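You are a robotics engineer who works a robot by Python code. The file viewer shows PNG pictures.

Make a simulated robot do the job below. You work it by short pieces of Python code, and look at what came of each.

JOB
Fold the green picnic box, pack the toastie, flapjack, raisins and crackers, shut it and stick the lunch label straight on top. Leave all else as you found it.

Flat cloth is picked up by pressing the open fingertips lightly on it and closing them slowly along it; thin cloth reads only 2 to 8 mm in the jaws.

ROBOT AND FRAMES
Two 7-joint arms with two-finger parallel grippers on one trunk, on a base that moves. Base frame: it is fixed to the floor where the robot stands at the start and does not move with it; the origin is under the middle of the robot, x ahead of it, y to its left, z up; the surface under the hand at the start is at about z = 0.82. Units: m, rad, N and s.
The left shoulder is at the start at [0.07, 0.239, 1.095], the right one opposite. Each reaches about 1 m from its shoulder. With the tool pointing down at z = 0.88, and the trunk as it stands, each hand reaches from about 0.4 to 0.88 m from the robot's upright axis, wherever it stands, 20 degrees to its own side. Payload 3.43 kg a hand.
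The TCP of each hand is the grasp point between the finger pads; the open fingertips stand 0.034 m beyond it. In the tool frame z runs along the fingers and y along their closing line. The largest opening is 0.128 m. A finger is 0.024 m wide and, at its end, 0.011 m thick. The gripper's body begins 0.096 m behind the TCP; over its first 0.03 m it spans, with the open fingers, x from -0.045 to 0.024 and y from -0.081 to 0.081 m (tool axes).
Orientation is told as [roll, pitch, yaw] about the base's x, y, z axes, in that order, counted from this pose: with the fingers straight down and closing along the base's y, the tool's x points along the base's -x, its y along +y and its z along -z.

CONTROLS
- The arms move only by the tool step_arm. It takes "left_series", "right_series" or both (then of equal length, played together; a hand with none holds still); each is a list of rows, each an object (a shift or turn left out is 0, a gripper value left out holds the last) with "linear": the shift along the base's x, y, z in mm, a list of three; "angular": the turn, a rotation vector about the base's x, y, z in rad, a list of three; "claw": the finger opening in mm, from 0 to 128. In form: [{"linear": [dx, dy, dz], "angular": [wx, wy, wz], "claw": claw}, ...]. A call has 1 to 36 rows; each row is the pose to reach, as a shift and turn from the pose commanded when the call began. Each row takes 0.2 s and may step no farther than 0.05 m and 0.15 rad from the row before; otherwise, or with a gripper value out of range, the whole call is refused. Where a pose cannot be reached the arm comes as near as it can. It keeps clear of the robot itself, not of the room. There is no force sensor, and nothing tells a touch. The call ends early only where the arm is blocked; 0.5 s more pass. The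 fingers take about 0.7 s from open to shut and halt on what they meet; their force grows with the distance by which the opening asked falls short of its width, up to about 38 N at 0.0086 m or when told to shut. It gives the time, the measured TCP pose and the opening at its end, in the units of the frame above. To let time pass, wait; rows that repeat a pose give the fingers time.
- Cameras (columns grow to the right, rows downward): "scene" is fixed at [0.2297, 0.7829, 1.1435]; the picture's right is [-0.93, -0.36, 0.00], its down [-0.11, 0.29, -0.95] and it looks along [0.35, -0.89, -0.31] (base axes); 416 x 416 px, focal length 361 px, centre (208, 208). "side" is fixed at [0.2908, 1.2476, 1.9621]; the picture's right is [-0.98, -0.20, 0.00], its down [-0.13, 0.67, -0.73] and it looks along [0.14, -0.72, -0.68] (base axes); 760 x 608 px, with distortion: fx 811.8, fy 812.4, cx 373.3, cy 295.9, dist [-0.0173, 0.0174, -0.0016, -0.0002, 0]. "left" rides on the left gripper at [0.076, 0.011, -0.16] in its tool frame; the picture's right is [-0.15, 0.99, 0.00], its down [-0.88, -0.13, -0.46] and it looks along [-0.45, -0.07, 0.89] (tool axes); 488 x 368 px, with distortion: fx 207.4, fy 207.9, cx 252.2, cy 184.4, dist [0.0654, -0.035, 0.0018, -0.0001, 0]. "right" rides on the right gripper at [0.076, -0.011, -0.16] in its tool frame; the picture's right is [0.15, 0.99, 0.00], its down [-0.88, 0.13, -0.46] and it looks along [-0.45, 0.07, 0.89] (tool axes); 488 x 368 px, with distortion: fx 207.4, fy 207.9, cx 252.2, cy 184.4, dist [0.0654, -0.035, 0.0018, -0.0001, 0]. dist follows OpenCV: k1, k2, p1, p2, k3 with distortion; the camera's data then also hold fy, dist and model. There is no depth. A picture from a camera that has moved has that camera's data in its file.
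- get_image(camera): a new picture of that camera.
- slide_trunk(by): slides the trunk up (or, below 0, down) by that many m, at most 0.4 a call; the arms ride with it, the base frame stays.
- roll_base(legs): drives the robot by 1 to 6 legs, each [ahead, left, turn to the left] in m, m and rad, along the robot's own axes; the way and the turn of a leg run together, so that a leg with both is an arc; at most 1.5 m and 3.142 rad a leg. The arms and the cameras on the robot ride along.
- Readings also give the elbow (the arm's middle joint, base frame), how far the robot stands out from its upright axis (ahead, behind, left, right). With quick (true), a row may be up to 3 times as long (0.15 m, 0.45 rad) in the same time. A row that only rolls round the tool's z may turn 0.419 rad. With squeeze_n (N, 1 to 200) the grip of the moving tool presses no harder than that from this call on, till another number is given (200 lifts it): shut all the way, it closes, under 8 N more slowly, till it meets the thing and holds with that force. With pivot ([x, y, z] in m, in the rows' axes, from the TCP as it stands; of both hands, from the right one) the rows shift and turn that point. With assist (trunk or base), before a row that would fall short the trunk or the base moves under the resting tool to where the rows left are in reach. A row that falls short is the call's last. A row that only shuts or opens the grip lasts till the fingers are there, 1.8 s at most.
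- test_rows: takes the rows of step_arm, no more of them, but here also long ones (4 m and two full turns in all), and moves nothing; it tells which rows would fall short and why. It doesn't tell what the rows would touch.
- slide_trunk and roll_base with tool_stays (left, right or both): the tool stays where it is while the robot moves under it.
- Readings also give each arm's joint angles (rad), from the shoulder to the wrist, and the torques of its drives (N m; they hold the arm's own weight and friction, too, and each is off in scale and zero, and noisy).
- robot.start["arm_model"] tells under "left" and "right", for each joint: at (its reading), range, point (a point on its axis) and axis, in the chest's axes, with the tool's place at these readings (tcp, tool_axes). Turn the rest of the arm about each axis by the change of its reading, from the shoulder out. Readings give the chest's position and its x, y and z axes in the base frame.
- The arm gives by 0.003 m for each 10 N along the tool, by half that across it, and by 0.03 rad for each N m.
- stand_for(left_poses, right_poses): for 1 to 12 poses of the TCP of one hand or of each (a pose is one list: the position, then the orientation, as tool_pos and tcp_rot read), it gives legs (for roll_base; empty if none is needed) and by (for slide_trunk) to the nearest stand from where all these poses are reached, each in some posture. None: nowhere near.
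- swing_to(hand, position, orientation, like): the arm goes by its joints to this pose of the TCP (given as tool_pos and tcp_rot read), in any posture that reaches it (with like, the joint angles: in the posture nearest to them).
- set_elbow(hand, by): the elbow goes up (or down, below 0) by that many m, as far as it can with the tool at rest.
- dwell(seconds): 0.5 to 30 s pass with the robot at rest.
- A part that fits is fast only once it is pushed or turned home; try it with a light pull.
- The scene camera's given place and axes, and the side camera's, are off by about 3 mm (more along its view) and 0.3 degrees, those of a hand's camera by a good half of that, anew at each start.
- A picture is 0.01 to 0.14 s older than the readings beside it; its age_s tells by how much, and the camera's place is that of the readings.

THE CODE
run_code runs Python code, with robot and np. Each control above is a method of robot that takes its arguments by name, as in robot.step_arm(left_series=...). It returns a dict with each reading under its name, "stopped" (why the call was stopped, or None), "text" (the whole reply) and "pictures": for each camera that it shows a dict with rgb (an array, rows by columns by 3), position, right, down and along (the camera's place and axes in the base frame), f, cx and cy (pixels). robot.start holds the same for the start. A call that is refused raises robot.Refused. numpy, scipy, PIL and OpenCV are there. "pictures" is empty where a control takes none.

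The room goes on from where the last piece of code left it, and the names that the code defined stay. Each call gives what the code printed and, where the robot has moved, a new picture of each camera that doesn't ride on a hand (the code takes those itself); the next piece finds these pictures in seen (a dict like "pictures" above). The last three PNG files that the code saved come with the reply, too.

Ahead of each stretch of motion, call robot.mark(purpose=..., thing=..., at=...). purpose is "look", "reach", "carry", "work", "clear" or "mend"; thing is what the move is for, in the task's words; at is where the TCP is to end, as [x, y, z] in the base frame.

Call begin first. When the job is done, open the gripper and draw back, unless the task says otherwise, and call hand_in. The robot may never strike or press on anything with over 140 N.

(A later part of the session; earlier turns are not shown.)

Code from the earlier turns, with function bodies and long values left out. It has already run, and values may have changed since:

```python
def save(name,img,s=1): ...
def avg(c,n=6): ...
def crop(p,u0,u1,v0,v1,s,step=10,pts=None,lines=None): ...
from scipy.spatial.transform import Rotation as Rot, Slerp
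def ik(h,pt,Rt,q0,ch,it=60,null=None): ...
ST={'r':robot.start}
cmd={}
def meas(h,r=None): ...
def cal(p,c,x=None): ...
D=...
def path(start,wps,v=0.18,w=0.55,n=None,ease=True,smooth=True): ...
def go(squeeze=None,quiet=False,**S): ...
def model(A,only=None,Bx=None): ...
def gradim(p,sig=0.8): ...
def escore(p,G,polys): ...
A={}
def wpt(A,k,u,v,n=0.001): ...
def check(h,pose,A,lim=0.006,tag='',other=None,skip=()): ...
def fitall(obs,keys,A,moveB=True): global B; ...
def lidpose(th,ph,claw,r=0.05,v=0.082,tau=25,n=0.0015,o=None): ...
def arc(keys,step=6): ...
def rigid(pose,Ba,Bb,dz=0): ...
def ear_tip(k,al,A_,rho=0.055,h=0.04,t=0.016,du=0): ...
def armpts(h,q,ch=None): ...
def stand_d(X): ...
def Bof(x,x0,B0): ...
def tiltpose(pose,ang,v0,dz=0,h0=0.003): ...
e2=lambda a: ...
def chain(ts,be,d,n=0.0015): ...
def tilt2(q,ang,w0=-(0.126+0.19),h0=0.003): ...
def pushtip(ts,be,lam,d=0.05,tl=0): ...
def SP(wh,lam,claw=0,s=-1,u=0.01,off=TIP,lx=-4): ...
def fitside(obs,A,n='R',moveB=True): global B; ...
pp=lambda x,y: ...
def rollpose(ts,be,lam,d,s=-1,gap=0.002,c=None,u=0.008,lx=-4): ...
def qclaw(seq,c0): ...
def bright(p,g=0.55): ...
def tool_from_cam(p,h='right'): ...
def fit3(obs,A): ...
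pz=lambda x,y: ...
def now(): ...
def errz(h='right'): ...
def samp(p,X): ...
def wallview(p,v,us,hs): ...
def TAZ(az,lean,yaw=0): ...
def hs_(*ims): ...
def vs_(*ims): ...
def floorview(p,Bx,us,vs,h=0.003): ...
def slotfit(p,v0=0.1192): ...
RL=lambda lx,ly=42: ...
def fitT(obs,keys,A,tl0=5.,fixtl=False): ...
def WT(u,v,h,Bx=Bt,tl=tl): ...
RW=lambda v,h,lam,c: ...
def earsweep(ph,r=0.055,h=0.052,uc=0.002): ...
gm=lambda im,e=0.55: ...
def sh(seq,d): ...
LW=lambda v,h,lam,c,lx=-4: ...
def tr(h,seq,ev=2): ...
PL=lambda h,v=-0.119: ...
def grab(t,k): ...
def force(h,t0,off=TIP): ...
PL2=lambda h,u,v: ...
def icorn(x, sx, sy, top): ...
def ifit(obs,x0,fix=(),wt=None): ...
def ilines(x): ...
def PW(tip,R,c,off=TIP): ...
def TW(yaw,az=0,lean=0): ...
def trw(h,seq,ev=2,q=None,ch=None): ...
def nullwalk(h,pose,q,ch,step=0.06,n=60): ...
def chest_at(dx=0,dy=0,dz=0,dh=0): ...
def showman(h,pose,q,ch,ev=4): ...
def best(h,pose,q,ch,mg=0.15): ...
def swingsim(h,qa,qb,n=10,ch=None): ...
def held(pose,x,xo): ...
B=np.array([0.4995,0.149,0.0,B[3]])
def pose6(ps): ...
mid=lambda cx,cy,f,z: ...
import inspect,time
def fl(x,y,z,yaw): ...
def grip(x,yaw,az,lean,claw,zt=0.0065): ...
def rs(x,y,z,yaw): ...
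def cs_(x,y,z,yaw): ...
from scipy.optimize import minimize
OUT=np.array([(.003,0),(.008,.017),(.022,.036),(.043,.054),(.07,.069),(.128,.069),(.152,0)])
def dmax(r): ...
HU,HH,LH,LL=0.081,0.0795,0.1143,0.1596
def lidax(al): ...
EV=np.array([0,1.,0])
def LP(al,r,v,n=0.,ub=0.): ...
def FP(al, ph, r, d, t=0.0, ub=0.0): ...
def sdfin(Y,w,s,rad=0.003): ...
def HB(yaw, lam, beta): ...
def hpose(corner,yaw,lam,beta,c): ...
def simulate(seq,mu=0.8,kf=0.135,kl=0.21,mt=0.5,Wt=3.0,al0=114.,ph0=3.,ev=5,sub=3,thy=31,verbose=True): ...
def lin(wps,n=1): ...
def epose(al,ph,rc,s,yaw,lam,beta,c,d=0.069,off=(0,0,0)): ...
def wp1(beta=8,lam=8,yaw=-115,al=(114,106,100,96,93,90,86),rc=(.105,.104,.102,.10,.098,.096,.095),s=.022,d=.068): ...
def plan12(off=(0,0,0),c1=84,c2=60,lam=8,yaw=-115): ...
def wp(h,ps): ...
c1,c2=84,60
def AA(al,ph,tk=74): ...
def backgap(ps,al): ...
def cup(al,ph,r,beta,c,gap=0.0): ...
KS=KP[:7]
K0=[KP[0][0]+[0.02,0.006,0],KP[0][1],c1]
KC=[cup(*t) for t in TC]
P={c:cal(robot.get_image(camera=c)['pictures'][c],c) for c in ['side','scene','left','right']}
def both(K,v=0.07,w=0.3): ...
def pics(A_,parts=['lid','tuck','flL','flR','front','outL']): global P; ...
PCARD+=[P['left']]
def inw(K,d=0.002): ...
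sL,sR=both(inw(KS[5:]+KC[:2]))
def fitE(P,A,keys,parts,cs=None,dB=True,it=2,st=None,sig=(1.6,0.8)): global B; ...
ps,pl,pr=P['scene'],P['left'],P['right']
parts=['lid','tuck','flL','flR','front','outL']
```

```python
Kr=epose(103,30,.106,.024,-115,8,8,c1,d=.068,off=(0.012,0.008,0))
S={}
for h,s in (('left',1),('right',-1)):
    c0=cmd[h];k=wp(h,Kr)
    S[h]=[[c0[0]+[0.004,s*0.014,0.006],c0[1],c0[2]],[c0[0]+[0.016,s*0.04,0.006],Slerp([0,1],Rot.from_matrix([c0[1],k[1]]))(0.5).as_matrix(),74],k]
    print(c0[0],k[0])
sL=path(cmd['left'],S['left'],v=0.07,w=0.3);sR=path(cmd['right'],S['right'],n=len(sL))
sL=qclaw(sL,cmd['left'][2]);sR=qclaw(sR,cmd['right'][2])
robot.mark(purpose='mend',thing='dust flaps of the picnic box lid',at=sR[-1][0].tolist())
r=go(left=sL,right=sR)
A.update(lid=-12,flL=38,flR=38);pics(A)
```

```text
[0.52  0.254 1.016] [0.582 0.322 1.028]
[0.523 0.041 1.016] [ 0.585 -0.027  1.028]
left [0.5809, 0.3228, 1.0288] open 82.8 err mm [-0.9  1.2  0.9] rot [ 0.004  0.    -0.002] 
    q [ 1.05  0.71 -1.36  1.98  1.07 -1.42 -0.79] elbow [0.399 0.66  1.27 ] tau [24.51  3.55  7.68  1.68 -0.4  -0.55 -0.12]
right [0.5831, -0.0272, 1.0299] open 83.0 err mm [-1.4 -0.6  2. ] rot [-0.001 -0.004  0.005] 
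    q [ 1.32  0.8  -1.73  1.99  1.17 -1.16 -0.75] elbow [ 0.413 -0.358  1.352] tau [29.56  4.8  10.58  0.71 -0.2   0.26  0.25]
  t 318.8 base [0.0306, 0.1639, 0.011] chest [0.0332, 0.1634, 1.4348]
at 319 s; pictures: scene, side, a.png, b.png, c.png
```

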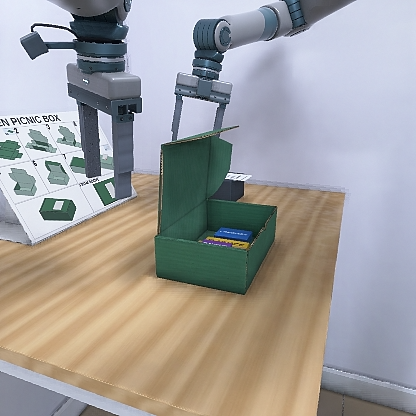

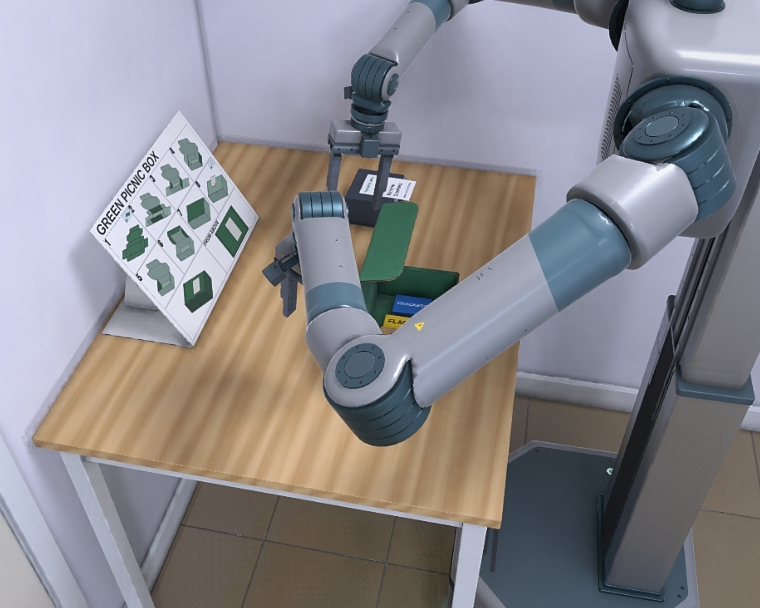

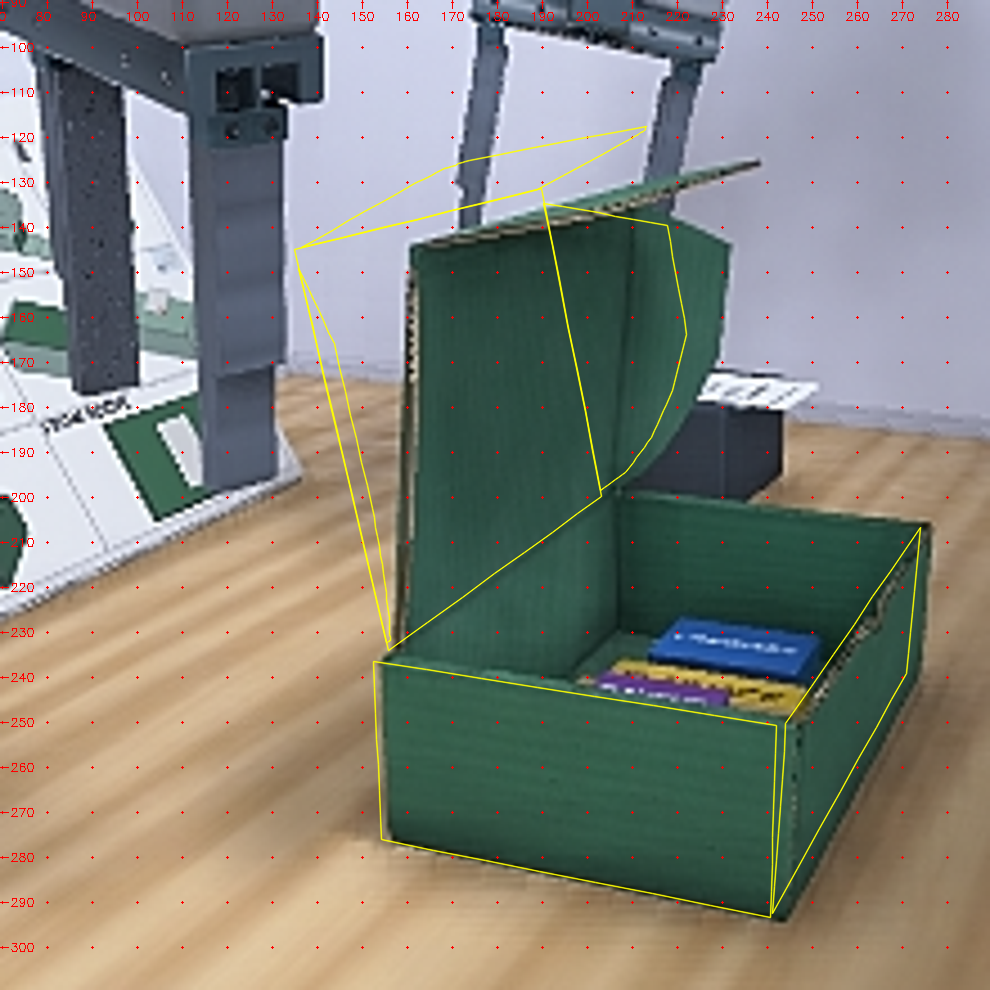

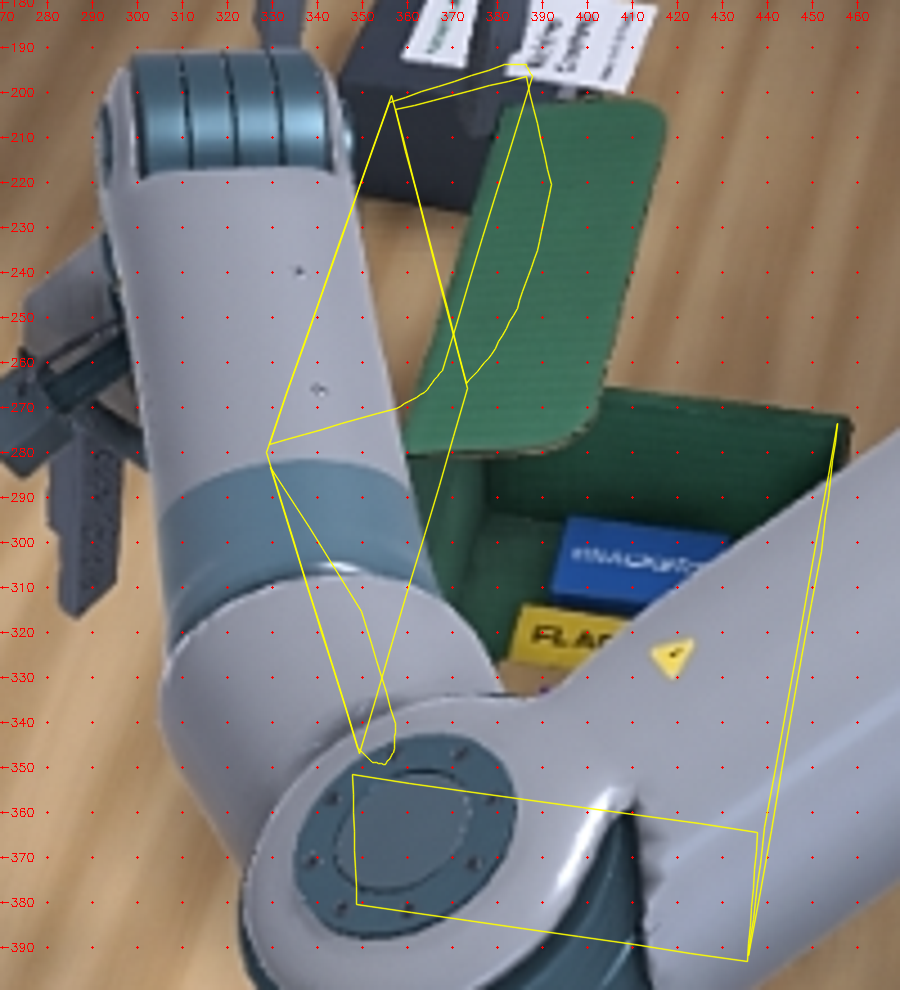

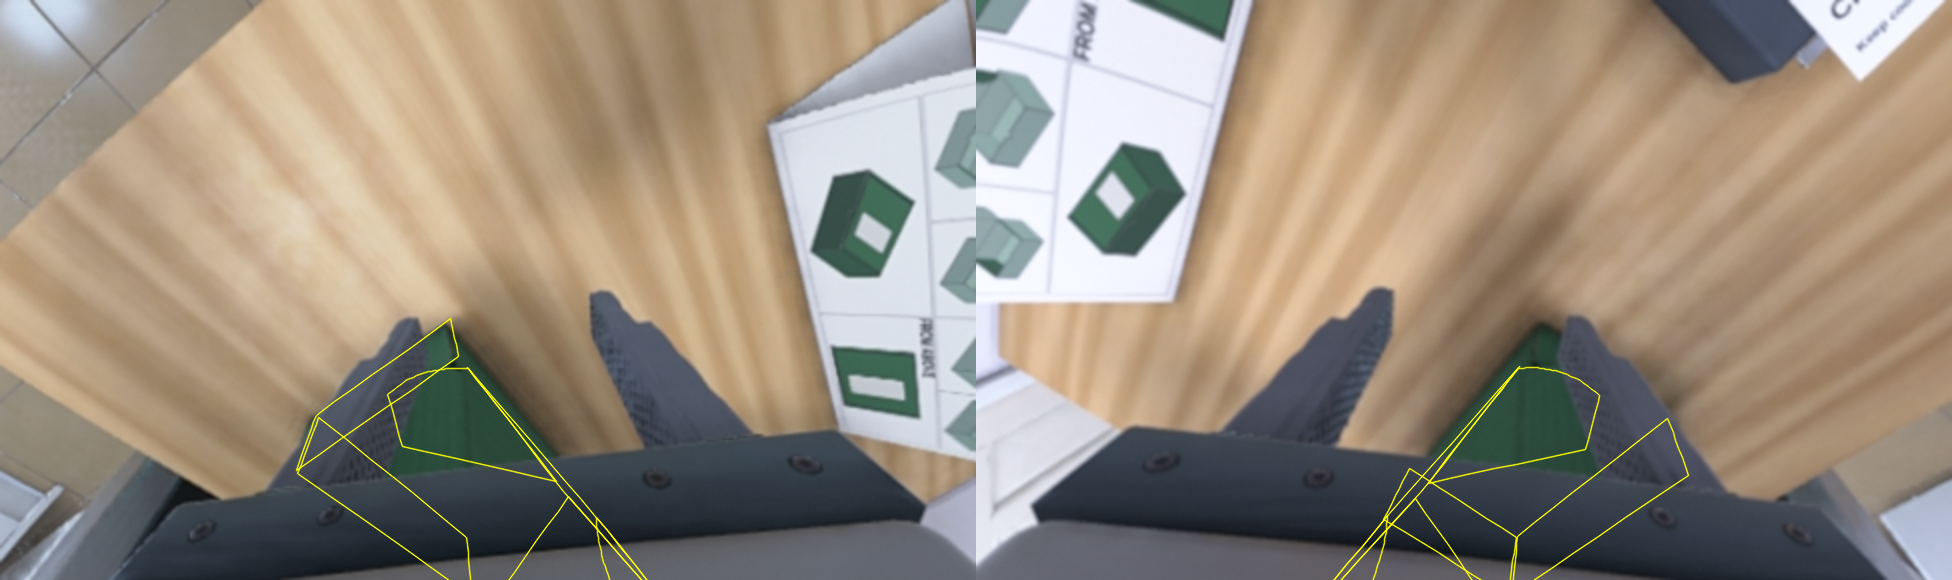

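```python
ps,pl,pr=P['scene'],P['left'],P['right']
A.update(lid=3,flL=23,flR=23);B=B+[-0.005,0,0,0]
parts=['lid','tuck','flL','flR','front','outL','outR']
fitE(P,A,['lid','flL','flR','tuck'],parts,cs=['scene','side'])
save('a.png',crop(P['scene'],140,290,110,300,5,lines=model(A,parts)));save('b.png',crop(P['side'],340,470,190,400,4.5,lines=model(A,parts)))
save('c.png',np.hstack([crop({**P[c],'rgb':gm(P[c]['rgb'],.6)},u0,u0+200,130,260,4.5,step=0,lines=model(A,parts)) for c,u0 in (('left',120),('right',190))]))
NRM=np.array([[-(b[1]-a[1]),b[0]-a[0]] for a,b in zip(OUT[:-1],OUT[1:])]+[[0,-1]]);NRM/=np.linalg.norm(NRM,axis=1)[:,None];OFS=(NRM*OUT).sum(1)
def comb(a,b): return np.hypot(np.maximum(a,0),np.maximum(b,0))+np.minimum(np.maximum(a,b),0)
def pframe(x,k):
    er,en=lidax(x[0]);o=np.array([HU+x[2]/1000,0,HH])
    if k==1: return o,np.c_[er,EV,en]
    p=np.radians(x[1]);return o+LH*EV,np.c_[er,np.cos(p)*EV+np.sin(p)*en,-np.sin(p)*EV+np.cos(p)*en]
def psd(Q,k):
    if k==0: return comb((Q[:,:2]@NRM.T-OFS).max(1),np.abs(Q[:,2])-.0015)
    return comb(comb(Q[:,0]-LL-.001,Q[:,1]-LH),np.abs(Q[:,2])-.0015)
def core(c,s,rad=.003):
    w=c/2000;o=[]
    for x_,y0,y1,z0,z1 in ((.012-rad,rad,.011-rad,-.004,.034-rad),(.0125-rad,rad,.019-rad,-.093,-.001-rad)):
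        z=np.linspace(z0,z1,int((z1-z0)/.0004))
        for xx in (-x_,x_):
            for y in (y0,y1): o.append(np.c_[np.full(len(z),xx),np.full(len(z),s*(w+y)),z])
            y=np.linspace(y0,y1,25);o.append(np.c_[np.full(25,xx),s*(w+y),np.full(25,z1)])
        xs=np.linspace(-x_,x_,40);o.append(np.c_[xs,np.full(40,s*(w+y0)),np.full(40,z1)])
    return np.concatenate(o)
VX=np.array([[r_,d_,t] for r_,d_ in OUT[3:6] for t in (-.0015,.0015)])
def sim2(seq,mu=0.35,mup=0.9,kf=0.135,ratio=1.55,mt=0.5,Wt=3.0,al0=87.,ph0=23.,ev=5,verbose=True,ds=0.0015):
    x=np.array([al0,ph0,0.]);rest=np.array([90-al0,ph0]);prev=[];log=[];ky=np.array([kf*ratio/2,kf])*(np.pi/180)**2;fine=[];K=800.;Fd=0
    for a,b in zip(seq[:-1],seq[1:]):
        sl=Slerp([0,1],Rot.from_matrix([a[1],b[1]]));n=max(1,int(np.ceil((np.linalg.norm(b[0]-a[0])+0.05*Rot.from_matrix(b[1]@a[1].T).magnitude())/ds)))
        for t in np.arange(1,n+1)/n: fine.append([a[0]+(b[0]-a[0])*t,sl(t).as_matrix(),a[2]+(b[2]-a[2])*t])
    def Ec(th,rs):
        hi=(rs+18.5)/.665;lo=(rs-18.5)/.665;t=np.clip(th,lo,hi);return .5*(t-rs)**2+(t-rs)*(th-t)+.5*.335*(th-t)**2
    for it,ps in enumerate(fine):
        cand=[]
        for s in (1,-1):
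            C=core(ps[2],s)@ps[1].T+ps[0]
            for k in (0,1):
                o,R=pframe(x,k);d=psd((C-o)@R,k)-.003
                if d.min()<0.007: cand.append((k,s,C[d<d.min()+0.003]))
        def con(x,k,s,C,full=False):
            o,R=pframe(x,k);Q=(C-o)@R;d=psd(Q,k)-.003;j=d.argmin();dm=d[j];vx=None
            if k==0:
                Y=(VX@R.T+o-ps[0])@ps[1];d2=sdfin(Y,ps[2],s);j2=d2.argmin()
                if d2[j2]<dm-1e-5: dm=d2[j2];vx=j2
            if not full: return dm
            if vx is None: g=psd(Q[j]+np.eye(3)*1e-6,k)-.003-dm;g/=np.linalg.norm(g);return dm,Q[j]-g*.003,-R@g
            g=sdfin(Y[vx]+np.eye(3)*1e-6,ps[2],s)-dm;return dm,VX[vx],ps[1]@g/np.linalg.norm(g)
        def slip(x,k,q,Yp,nl):
            o,R=pframe(x,k);dY=(o+R@q-ps[0])@ps[1]-Yp;return dY-nl*(nl@dY)
        def E(x):
            e=ky[0]*Ec(90-x[0],rest[0])+ky[1]*Ec(x[1],rest[1])
            for c_ in cand:
                d=con(x,*c_)
                if d<0: e+=.5*K*d*d
            for k,q,Yp,nl,N,m in prev: dY=slip(x,k,q,Yp,nl);e+=m*N*np.sqrt(dY@dY+1e-8)
            e+=mt*max(Wt/2+Fd,0)*np.sqrt(((x[2]-x0[2])/1000)**2+1e-10)+2e-6*((x[0]-x0[0])**2+.3*(x[1]-x0[1])**2+(x[2]-x0[2])**2)
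            return e*1000
        x0=x.copy();x=x+(x-xp if it else 0);xp=x0
        for sc in (.6,.15): x=minimize(E,x,method='Nelder-Mead',options=dict(initial_simplex=x+sc*np.r_[np.zeros((1,3)),np.diag([-.7,1,-.7])],xatol=.01,fatol=1e-4,maxfev=130)).x
        F=np.zeros(3);new=[];txt=''
        for k,q,Yp,nl,N,m in prev: dY=slip(x,k,q,Yp,nl);F-=ps[1]@dY*m*N/np.sqrt(dY@dY+1e-8)
        for c_ in cand:
            d,q,nw=con(x,*c_,True)
            if d<0:
                o,R=pframe(x,c_[0]);N=-K*d;nl=nw@ps[1];new.append((c_[0],q,(o+R@q-ps[0])@ps[1],nl,N,mup if -c_[1]*nl[1]>0.8 else mu));F+=nw*N
                txt+=' | %s%s r%.0f %.0f N%.1f g%.0f'%('flap' if c_[0]==0 else 'lid','B' if c_[1]>0 else 'F',q[0]*1000,q[1]*1000,N,np.degrees(np.arctan2(-nw[1],nw@lidax(x[0])[1])))
        prev=new;Fd=.5*Fd-.5*F[2]
        for j,th in enumerate((90-x[0],x[1])): rest[j]=np.clip(rest[j],.665*th-18.5,.665*th+18.5)
        log.append([*x,*F])
        if verbose and (it%ev==0 or it==len(fine)-1): print('%3d al %.0f ph %.0f ub %.1f F %s%s'%(it,*x,F.round(1),txt))
    return np.array(log)
old=[K0]+KS[:5]+inw(KS[5:]+KC[:2])
for kw in (dict(mu=.2),dict(mu=.35),dict(mu=.35,kf=.27),dict(mu=.6,kf=.27)):
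    t0=time.time();L_=sim2(old,al0=115,verbose=False,ph0=3,**kw);print(kw,[tuple(np.round(l[:3]).astype(int).tolist()) for l in L_[30::12]],L_[-1,:3].round(),round(time.time()-t0))
```

```text
[0.4482, 0.15, 0.0139, 0.8225] {'lid': 3.5, 'flL': 25.7, 'flR': 29.7, 'tuck': 75.4} alpha 86.2
{'mu': 0.2} [(106, 10, 0), (101, 17, 0), (98, 27, 0), (97, 41, 0), (72, 21, 0), (62, 18, 0), (56, 14, 0), (52, 11, 0), (49, 11, 0), (43, 11, -1)] [40. 11. -1.] 12
{'mu': 0.35} [(106, 10, 0), (102, 18, 0), (98, 27, 0), (97, 40, 0), (93, 51, 0), (91, 64, 0), (90, 79, -1), (87, 93, -3), (82, 99, -3), (76, 99, -3)] [73. 99. -3.] 12
{'mu': 0.35, 'kf': 0.27} [(106, 9, 0), (101, 16, 0), (97, 24, -2), (112, 3, -11), (107, 3, -11), (101, 3, -11), (98, 3, -11), (93, 3, -11), (85, 3, -12), (79, 3, -12)] [ 76.   3. -12.] 10
{'mu': 0.6, 'kf': 0.27} [(106, 9, 0), (101, 16, 0), (100, 22, -16), (98, 33, -16), (97, 47, -16), (95, 59, -16), (94, 70, -16), (118, 28, -27), (111, 28, -27), (111, 28, -27)] [111.  28. -27.] 10
at 319 s; pictures: a.png, b.png, c.png
```

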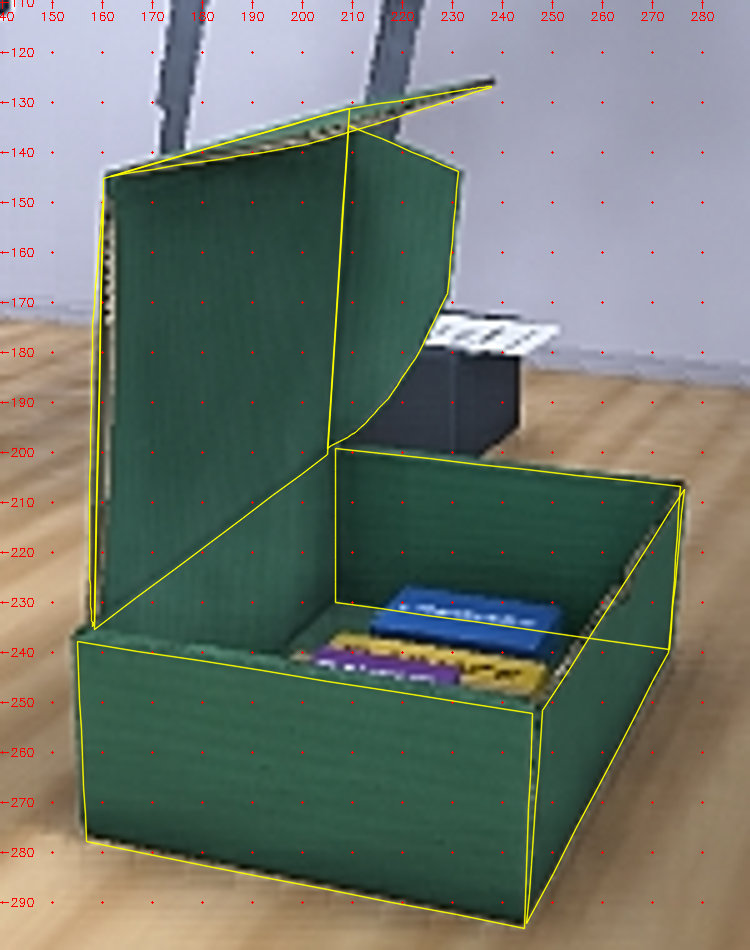

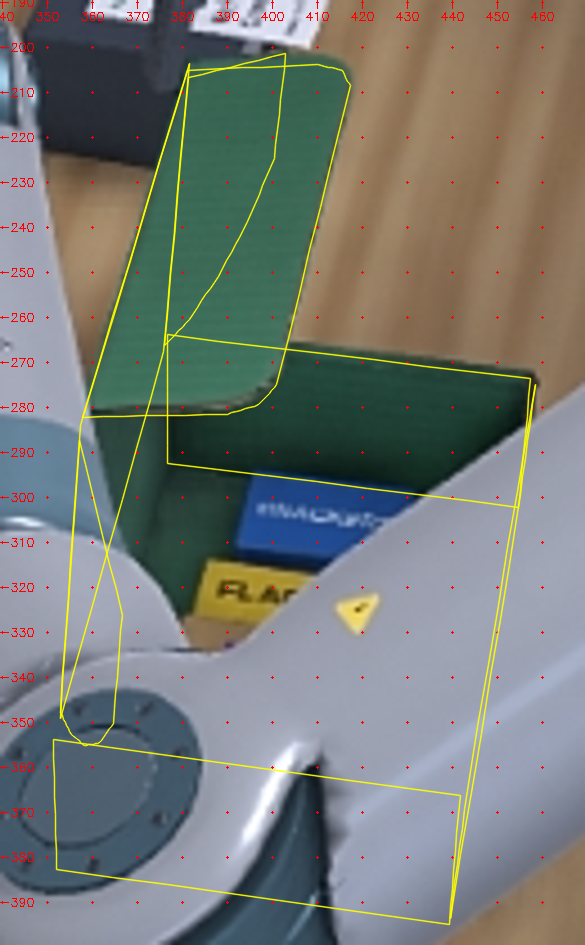

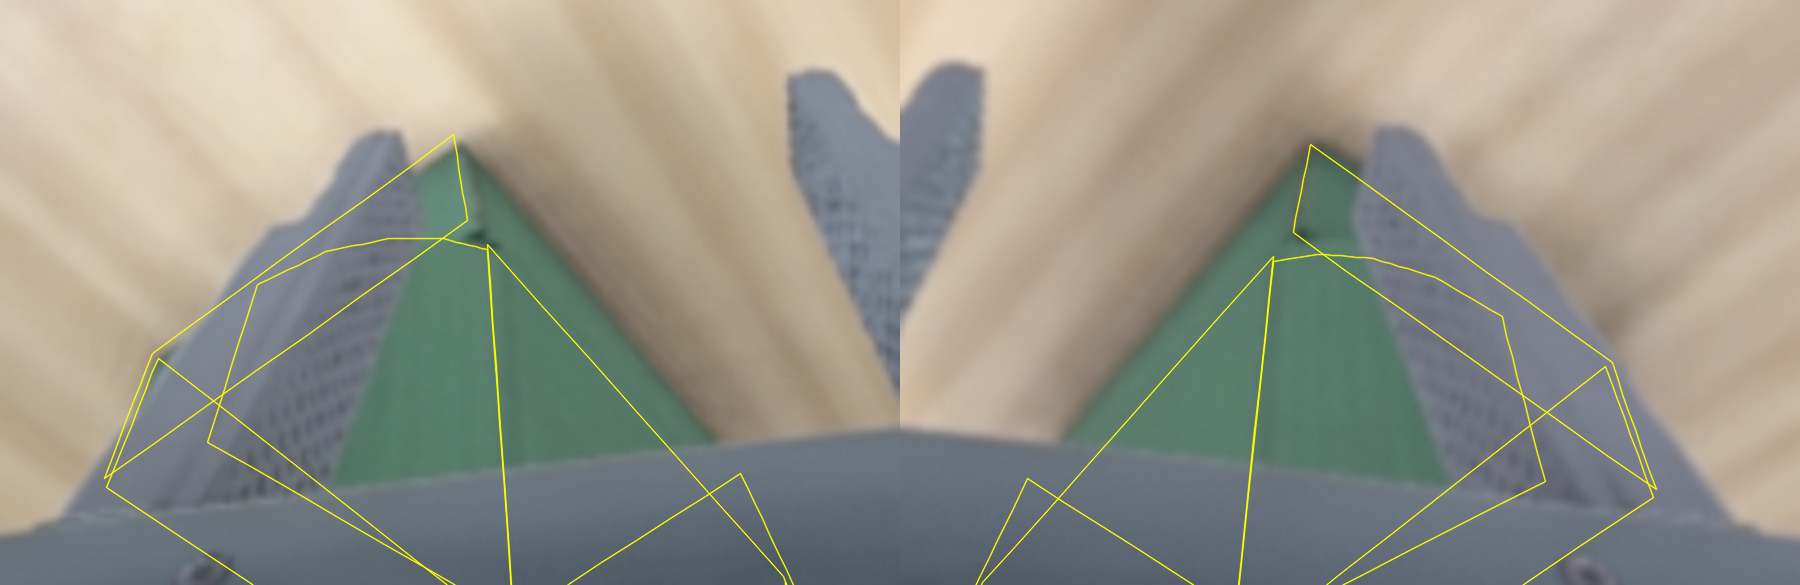

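```python
fitall([(ps,(156.5,277),'outL',(D['a'],D['b'],0)),(ps,(244.5,294.5),'outL',(-D['a'],D['b'],0)),(ps,(276.3,206),'outR',(-D['a'],-D['r1'],0)),(ps,(161,144.5),'lid',(D['lid'],D['lh'])),(ps,(231.5,143.5),'flR',(.288,-D['lt'])),(ps,(160.5,172),'flL',(.288,D['lt'])),
  (pl,(221.7,161.3),'outL',(D['a'],D['b'],0)),(pr,(280.8,161.5),'outR',(D['a'],-D['b'],0)),(P['side'],(458.5,272.5),'outR',(-D['a'],-D['r1'],0)),(P['side'],(381.5,202.5),'lid',(D['lid'],-D['lh']))],['lid','flL','flR'],A)
def ep2(al,ph,rc,s,dev,lam,beta,c,dn=0.,dv=0.,off=(0,0,0)):
    """flap edge (at rc) meets the middle of the front finger's side face, s above its tip; dn moves the finger back"""
    R=HB(-90-dev,lam,beta);X=FP(al,ph,rc,0.069,-0.0015*np.sin(np.radians(ph)))-dn*lidax(al)[1]+dv*EV
    return [X+np.array(off)-R@np.array([-.0125,-(c/2000+.0095),.034-s]),R,c]
def plan3(off=(0,0,0),c=92):
    T=[(87,22,.108,.042,4,2,15,c,.002,.003),(87,35,.108,.042,4,2,15,c,.002,0),(87,50,.108,.042,4,2,15,c,.002,0),(86,65,.108,.042,5,2,15,c,.002,0),(85,80,.108,.042,7,3,15,c,.003,0),(84,92,.108,.040,10,5,14,c,.004,0),(82,100,.108,.036,13,8,14,c-8,.006,0)]
    return [ep2(*t,off=off) for t in T]
K3=plan3();L_=sim2(K3,mu=.2,ph0=24,ev=4)
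```

```text
[0.4478, 0.1472, 0.0101, 0.8225] {'lid': 3.1, 'flL': 28.5, 'flR': 29.9} [ 0.7  0.2 -0.   0.1 -0.2  0.3 -0.7  0.2  0.  -0.1 -0.   1.7 -0.8 -1.1  1.6 -1.4 -0.6 -0.1  0.1  0. ]
  0 al 87 ph 24 ub 0.0 F [0. 0. 0.]
  4 al 87 ph 25 ub -0.0 F [-0.  -0.1 -0. ] | flapF r104 69 N0.1 g81
  8 al 87 ph 31 ub 0.0 F [ 0.  -0.5 -0. ] | flapF r104 68 N0.5 g89
 12 al 87 ph 36 ub 0.0 F [ 0.  -0.8 -0.1] | flapF r103 68 N0.8 g93
 16 al 88 ph 41 ub 0.0 F [ 0.  -0.9 -0. ] | flapF r103 68 N0.9 g89
 20 al 87 ph 45 ub 0.0 F [ 0.  -1.   0.1] | flapF r103 68 N1.0 g95
 24 al 87 ph 50 ub 0.0 F [ 0.1 -1.2 -0.1] | flapF r104 68 N1.2 g96
 28 al 87 ph 54 ub 0.0 F [ 0.1 -1.3 -0.1] | flapF r103 68 N1.3 g97
 32 al 87 ph 58 ub 0.0 F [ 0.1 -1.4  0. ] | flapF r103 68 N1.4 g97
 36 al 86 ph 62 ub -0.0 F [-0.5 -1.4  0.2] | flapF r104 69 N1.5 g72
 40 al 86 ph 66 ub 0.0 F [ 0.3 -1.6 -0.3] | flapF r103 68 N1.6 g101
 44 al 86 ph 70 ub 0.0 F [ 0.2 -1.6 -0.2] | flapF r103 68 N1.6 g99
 48 al 86 ph 74 ub 0.0 F [ 0.1 -1.6 -0.1] | flapF r102 68 N1.6 g98
 52 al 86 ph 78 ub 0.0 F [-0.4 -1.5  0.1] | flapF r103 69 N1.6 g78
 56 al 86 ph 82 ub -0.0 F [-0.3 -1.9  0.3] | flapF r69 59 N1.9 g82
 60 al 85 ph 87 ub -0.0 F [-0.3 -2.1  0.3] | flapF r71 54 N2.1 g87
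 64 al 85 ph 91 ub -0.0 F [-0.3 -2.2  0.2] | flapF r71 54 N2.2 g91
 68 al 85 ph 96 ub -0.1 F [-0.2 -2.2  0.1] | flapF r72 54 N2.2 g96
 72 al 85 ph 100 ub -0.1 F [-0.  -2.3 -0. ] | flapF r72 55 N2.2 g100
 76 al 87 ph 104 ub -0.1 F [ 0.1 -2.2 -0.1] | flapF r71 59 N2.2 g104
 77 al 87 ph 104 ub -0.1 F [ 0.1 -2.1 -0.1] | flapF r71 60 N2.1 g104
at 319 s; pictures: none, as the robot has not moved
```

```python
def gap(ps,x,k,s):
    o,R=pframe(x,k);C=core(ps[2],s)@ps[1].T+ps[0];Q=(C-o)@R;d=psd(Q,k)-.003;j=d.argmin();return d[j],Q[j]
def cup2(al,ph,rt,dev,lam,beta,c,gb=0.,pr=True):
    R=HB(-90-dev,lam,beta);ps=[FP(al,ph,rt,0.05)-R@np.array([-.012,-(c/2000+.003),.031]),R,c];en=lidax(al)[1];x=[al,ph,0]
    for i in range(6):
        ps[0]=ps[0]+en*(gap(ps,x,1,1)[0]-gb)
        o,Rf=pframe(x,0);Q=(core(c,-1)@R.T+ps[0]-o)@Rf;m=(Q[:,:2]@NRM.T-OFS).max(1)<0
        ps[0]=ps[0]-EV*(-Q[m,2].max()-.0045)
    if pr:
        C=core(c,-1)@R.T+ps[0];print(al,'front r,d',(gap(ps,x,0,-1)[1][:2]*1000).round(),'back r,v',(gap(ps,x,1,1)[1][:2]*1000).round(),'low h %.3f'%(C[:,2].min()-.003))
    return ps
def plan3(off=(0,0,0),c=82,pr=False):
    T=[(87,27,.118,.038,4,2,15,c,.002,.004),(87,38,.118,.038,4,2,15,c,.002,0),(87,52,.118,.038,4,2,15,c,.002,0),(86.5,66,.118,.038,5,2,15,c,.002,0),(86,79,.118,.038,7,3,15,c,.003,0),(85.5,89,.118,.038,11,5,14,c,.004,0)]
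    K=[ep2(*t) for t in T]+[cup2(*t,pr=pr) for t in [(84,97,.086,18,8,14,70,.002),(78,98,.086,20,8,17,62),(70,98,.085,20,8,22,58),(60,98,.085,20,8,28,54),(50,97,.085,20,8,32,50),(42,95,.086,20,8,34,46)]]
    return [[k[0]+np.array(off),k[1],k[2]] for k in K]
K3=plan3(pr=True);L_=sim2(K3,mu=.25,ph0=28,ev=5)
for kw,off in [(dict(mu=.25),(0.005,0.002,0.003)),(dict(mu=.25),(-0.005,0.002,-0.003)),(dict(mu=.8),(0.,0.,0.)),(dict(mu=.4,mt=.3),(0.,0.,0.))]:
    L_=sim2(plan3(off),verbose=False,ph0=28,**kw);print(kw,off,[tuple(np.round(l[:3]).astype(int).tolist()) for l in L_[10::12]],L_[-1,:3].round())
```

```text
84 front r,d [86. 56.] back r,v [161.  97.] low h 0.154
78 front r,d [86. 53.] back r,v [161.  97.] low h 0.147
70 front r,d [85. 53.] back r,v [161.  99.] low h 0.136
60 front r,d [85. 52.] back r,v [85. 91.] low h 0.121
50 front r,d [84. 48.] back r,v [80. 94.] low h 0.108
42 front r,d [85. 43.] back r,v [76. 97.] low h 0.098
  0 al 87 ph 28 ub 0.0 F [0. 0. 0.]
  5 al 87 ph 31 ub -0.0 F [ 0.  -0.2 -0. ] | flapF r118 69 N0.2 g91
 10 al 88 ph 37 ub 0.0 F [ 0.  -0.6 -0.1] | flapF r117 68 N0.6 g92
 15 al 88 ph 43 ub 0.0 F [ 0.  -0.8 -0. ] | flapF r117 68 N0.8 g84
 20 al 88 ph 49 ub 0.0 F [ 0.  -0.9  0.1] | flapF r117 68 N0.9 g94
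 25 al 87 ph 54 ub 0.0 F [ 0.1 -1.2 -0.1] | flapF r117 68 N1.2 g90
 30 al 87 ph 59 ub 0.0 F [ 0.  -1.3  0. ] | flapF r117 68 N1.3 g96
 35 al 87 ph 64 ub -0.0 F [-0.5 -1.3  0.2] | flapF r118 69 N1.4 g73
 40 al 87 ph 69 ub 0.0 F [ 0.1 -1.5 -0.1] | flapF r117 68 N1.6 g86
 45 al 87 ph 74 ub 0.0 F [ 0.1 -1.6 -0.1] | flapF r117 68 N1.6 g97
 50 al 87 ph 79 ub 0.0 F [ 0.1 -1.6 -0.2] | flapF r117 69 N1.6 g89
 55 al 86 ph 83 ub 0.0 F [-0. -2.  0.] | flapF r84 53 N2.0 g83
 60 al 86 ph 88 ub 0.0 F [-0.1 -2.1  0.1] | flapF r84 53 N2.1 g88
 65 al 85 ph 91 ub -0.0 F [-0.3 -2.2  0.4] | flapF r85 52 N2.2 g91
 70 al 83 ph 92 ub -0.1 F [-0.4 -2.3  0.3] | flapF r87 51 N2.3 g92
 75 al 81 ph 94 ub -0.1 F [-0.4 -2.4  0.3] | flapF r89 51 N2.3 g94
 80 al 78 ph 95 ub -0.1 F [ 0.  -2.4 -0.3] | flapF r89 49 N2.4 g95
 85 al 76 ph 95 ub -0.1 F [-0.2 -2.5 -0.1] | flapF r89 48 N2.5 g95
 90 al 73 ph 95 ub -0.1 F [ 0.1 -2.5 -0.4] | flapF r88 47 N2.5 g95
 95 al 70 ph 95 ub -0.1 F [-0.1 -2.6 -0.3] | flapF r88 47 N2.5 g95
100 al 68 ph 95 ub -0.1 F [-0.2 -2.6 -0.3] | flapF r88 48 N2.5 g95
105 al 65 ph 95 ub -0.1 F [-0.1 -2.5 -0.4] | flapF r87 48 N2.5 g95
110 al 64 ph 95 ub -0.1 F [-0.1 -2.4 -0.4] | flapF r85 51 N2.3 g95
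115 al 63 ph 95 ub -0.1 F [-0.4 -2.2 -0.3] | lidB r121 95 N0.2 g-0 | flapF r84 53 N2.2 g95
120 al 60 ph 95 ub -0.2 F [ 0.2 -2.  -1.1] | lidB r85 91 N0.8 g-0 | flapF r84 53 N2.2 g95
125 al 57 ph 94 ub -0.2 F [ 0.1 -1.9 -1.2] | lidB r83 92 N1.0 g-0 | flapF r83 52 N2.3 g94
130 al 53 ph 94 ub -0.2 F [-0.  -1.8 -1.2] | lidB r81 93 N1.3 g-0 | flapF r83 51 N2.3 g94
135 al 50 ph 93 ub -0.2 F [-0.  -1.6 -1.3] | lidB r79 95 N1.5 g-0 | flapF r83 49 N2.3 g93
140 al 45 ph 92 ub -0.2 F [-0.1 -1.5 -1.3] | lidB r77 97 N1.6 g-0 | flapF r84 47 N2.4 g92
142 al 44 ph 91 ub -0.2 F [-0.2 -1.5 -1.3] | lidB r76 97 N1.6 g-0 | flapF r84 46 N2.4 g91
{'mu': 0.25} (0.005, 0.002, 0.003) [(87, 35, 0), (88, 49, 0), (87, 61, 0), (87, 73, 0), (87, 83, 0), (83, 90, 0), (77, 92, 0), (70, 93, 0), (63, 92, 0), (57, 92, 0), (56, 91, 0), (48, 89, 0)] [48. 89. -0.]
{'mu': 0.25} (-0.005, 0.002, -0.003) [(87, 35, 0), (87, 49, 0), (87, 62, 0), (87, 74, 0), (86, 84, 0), (83, 90, 0), (77, 93, 0), (70, 93, 0), (64, 93, 0), (58, 93, 0), (50, 92, 0), (39, 89, 0)] [39. 89. -0.]
{'mu': 0.8} (0.0, 0.0, 0.0) [(88, 37, 0), (88, 51, 0), (87, 64, 0), (87, 75, 0), (86, 86, 0), (85, 92, -4), (80, 95, -7), (72, 95, -7), (64, 95, -7), (57, 95, -7), (49, 94, -7), (41, 90, -7)] [41. 90. -7.]
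{'mu': 0.4, 'mt': 0.3} (0.0, 0.0, 0.0) [(88, 37, 0), (88, 51, 0), (87, 64, 0), (87, 75, 0), (86, 86, 0), (84, 92, -4), (79, 95, -7), (72, 95, -7), (65, 95, -7), (58, 95, -7), (51, 94, -7), (43, 91, -7)] [43. 91. -7.]
at 319 s; pictures: none, as the robot has not moved
```

```python
K3=plan3()
Ka=[K3[0][0]+[0.004,0.008,0],K3[0][1],K3[0][2]]
for dx in (0,-0.08):
  for h in ('left','right'):
    full=path(cmd[h],[wp(h,k) for k in [Ka]+K3],v=0.08);print(dx,h)
    if dx: 
        ch=chest_at(dx=dx);q=np.array(ST['r'][h+'_joint angles'])
        for t in (.25,.5,.75,1): q=ik(h,cmd[h][0],cmd[h][1],q,chest_at(dx=dx*t),30)[0]
        trw(h,full,4,q,ch)
    else: trw(h,full,4)
for h in ('left','right'):
    for x in path(cmd[h],[wp(h,Ka)],v=0.08): check(h,x,A,0.02,h)
```

```text
0 left
0 [0.581 0.326 0.994] 82.7 [ 1.03  0.73 -1.36  1.99  1.04 -1.41 -0.74] 0.0002 [0.39 0.66 1.27] 0.53 ymin 0.343
4 [0.55  0.334 0.992] 82.0 [ 0.96  0.73 -1.36  2.15  0.83 -1.55 -0.29] 0.0 [0.38 0.67 1.25] 0.36 ymin 0.338
8 [0.515 0.284 0.989] 82.0 [ 0.94  0.63 -1.4   2.21  0.78 -1.63 -0.2 ] 0.0 [0.39 0.63 1.22] 0.3 ymin 0.290
12 [0.485 0.256 0.975] 59.5 [ 0.89  0.63 -1.5   2.31  0.59 -1.55 -0.33] 0.0 [0.38 0.63 1.21] 0.21 ymin 0.274
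16 [0.459 0.261 0.937] 46.0 [ 0.73  0.64 -1.67  2.35  0.07 -1.56 -0.26] 0.0 [0.34 0.63 1.16] 0.16 ymin 0.279
0 right
0 [ 0.584 -0.03   0.994] 82.6 [ 1.31  0.81 -1.73  1.99  1.14 -1.16 -0.7 ] 0.0001 [ 0.41 -0.36  1.35] 0.52 ymin -0.362
4 [ 0.553 -0.037  0.992] 82.0 [ 1.24  0.82 -1.72  2.16  0.9  -1.31 -0.19] 0.0 [ 0.4  -0.37  1.33] 0.36 ymin -0.365
8 [0.518 0.012 0.989] 82.0 [ 1.22  0.72 -1.74  2.23  0.84 -1.38 -0.09] 0.0 [ 0.42 -0.33  1.31] 0.28 ymin -0.333
12 [0.487 0.039 0.974] 59.4 [ 1.15  0.71 -1.81  2.33  0.61 -1.35 -0.18] 0.0 [ 0.41 -0.33  1.29] 0.18 ymin -0.331
16 [0.462 0.033 0.937] 46.0 [ 0.96  0.71 -1.94  2.38  0.08 -1.46 -0.07] 0.0 [ 0.38 -0.33  1.23] 0.14 ymin -0.331
-0.08 left
0 [0.581 0.326 0.994] 82.7 [ 1.09  0.64 -1.35  1.72  1.11 -1.37 -0.91] 0.0 [0.34 0.63 1.27] 0.64 ymin 0.343
4 [0.55  0.334 0.992] 82.0 [ 1.03  0.66 -1.35  1.91  0.91 -1.47 -0.44] 0.0 [0.33 0.64 1.26] 0.54 ymin 0.338
8 [0.515 0.284 0.989] 82.0 [ 1.01  0.59 -1.38  1.99  0.86 -1.52 -0.36] 0.0002 [0.34 0.62 1.24] 0.48 ymin 0.290
12 [0.485 0.256 0.975] 59.5 [ 0.97  0.61 -1.45  2.1   0.7  -1.43 -0.47] 0.0 [0.32 0.62 1.23] 0.41 ymin 0.274
16 [0.459 0.261 0.937] 46.0 [ 0.81  0.64 -1.57  2.19  0.22 -1.42 -0.35] 0.0 [0.28 0.63 1.18] 0.32 ymin 0.279
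-0.08 right
0 [ 0.584 -0.03   0.994] 82.6 [ 1.34  0.71 -1.71  1.72  1.27 -1.12 -0.89] 0.0 [ 0.35 -0.33  1.35] 0.79 ymin -0.330
4 [ 0.553 -0.037  0.992] 82.0 [ 1.3   0.75 -1.72  1.91  1.02 -1.22 -0.36] 0.0 [ 0.34 -0.34  1.34] 0.6 ymin -0.342
8 [0.518 0.012 0.989] 82.0 [ 1.28  0.68 -1.73  2.    0.96 -1.27 -0.25] 0.0 [ 0.36 -0.32  1.33] 0.51 ymin -0.318
12 [0.487 0.039 0.974] 59.4 [ 1.23  0.69 -1.79  2.12  0.75 -1.21 -0.33] 0.0 [ 0.35 -0.32  1.31] 0.39 ymin -0.323
16 [0.462 0.033 0.937] 46.0 [ 1.05  0.71 -1.86  2.21  0.23 -1.29 -0.16] 0.0 [ 0.31 -0.33  1.25] 0.3 ymin -0.330
left clear
left clear
left fing-/flL 17.7
left tip-/flL 17.8; fing-/flL 14.3
left tip-/flL 16.0; fing-/flL 13.9
right clear
right clear
right fing+/flR 19.6
right tip+/flR 19.6; fing+/flR 15.7
right tip+/flR 17.5; fing+/flR 14.8
at 319 s; pictures: none, as the robot has not moved
```

```python
def both2(K,v=0.06,w=0.3,oL=(0,0,0),oR=(0,0,0),n=None):
    sL=sh(path([cmd['left'][0]-oL,*cmd['left'][1:]],[wp('left',k) for k in K],v=v,w=w,n=n),oL);sR=sh(path([cmd['right'][0]-oR,*cmd['right'][1:]],[wp('right',k) for k in K],n=len(sL)),oR)
    return qclaw(sL,cmd['left'][2]),qclaw(sR,cmd['right'][2])
oL=np.array([0.0005,-0.0012,-0.0006]);oR=np.array([0.002,0.0012,-0.002])
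sL,sR=both2([Ka]+K3[:5],v=0.06,oL=oL,oR=oR);print(len(sL),[s[2] for s in sL],[s[2] for s in sR])
robot.mark(purpose='work',thing='dust flaps of the picnic box lid',at=sR[-1][0].tolist())
r=go(left=sL,right=sR)
def pics(A_,parts=['lid','tuck','flL','flR','front','outL']):
    global P
    P={c:cal(avg(c,3),c) for c in ['side','scene','left','right']}
    save('a.png',crop({**P['scene'],'rgb':gm(P['scene']['rgb'],.8)},110,310,100,310,4.5,lines=model(A_,parts)));save('b.png',crop(P['side'],300,500,180,400,4,lines=model(A_,parts)))
    save('c.png',np.hstack([crop({**P[c],'rgb':gm(P[c]['rgb'],.7)},100,400,40,260,3.2,step=0,lines=model(A_,parts)) for c in ('left','right')]))
pics(AA(86,79))
```

```text
14 [82.83301121897836, 82.83301121897836, 82.83301121897836, 82.83301121897836, 82.83301121897836, 82.83301121897836, 82.83301121897836, 82.83301121897836, 82.83301121897836, 82.83301121897836, 82.83301121897836, 82.83301121897836, 82.83301121897836, 82.83301121897836] [82.69532192814059, 82.69532192814059, 82.69532192814059, 82.69532192814059, 82.69532192814059, 82.69532192814059, 82.69532192814059, 82.69532192814059, 82.69532192814059, 82.69532192814059, 82.69532192814059, 82.69532192814059, 82.69532192814059, 82.69532192814059]
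left [0.5047, 0.2809, 1.0235] open 82.8 err mm [-1.7 -0.6  2.2] rot [ 0.004  0.003 -0.001] 
    q [ 0.95  0.62 -1.41  2.23  0.78 -1.64 -0.19] elbow [0.4   0.626 1.226] tau [22.31  0.77  6.36  2.42 -0.2  -0.45 -0.1 ]
right [0.5093, 0.0129, 1.0209] open 83.1 err mm [-1.3 -1.1  1. ] rot [ 0.    -0.001  0.001] 
    q [ 1.21  0.72 -1.73  2.25  0.84 -1.4  -0.08] elbow [ 0.423 -0.335  1.307] tau [25.48  3.59  8.84  3.84 -0.07  0.45  0.34]
  t 322.1 base [0.0306, 0.1639, 0.011] chest [0.034, 0.1624, 1.4331]
at 322 s; pictures: scene, side, a.png, b.png, c.png
```

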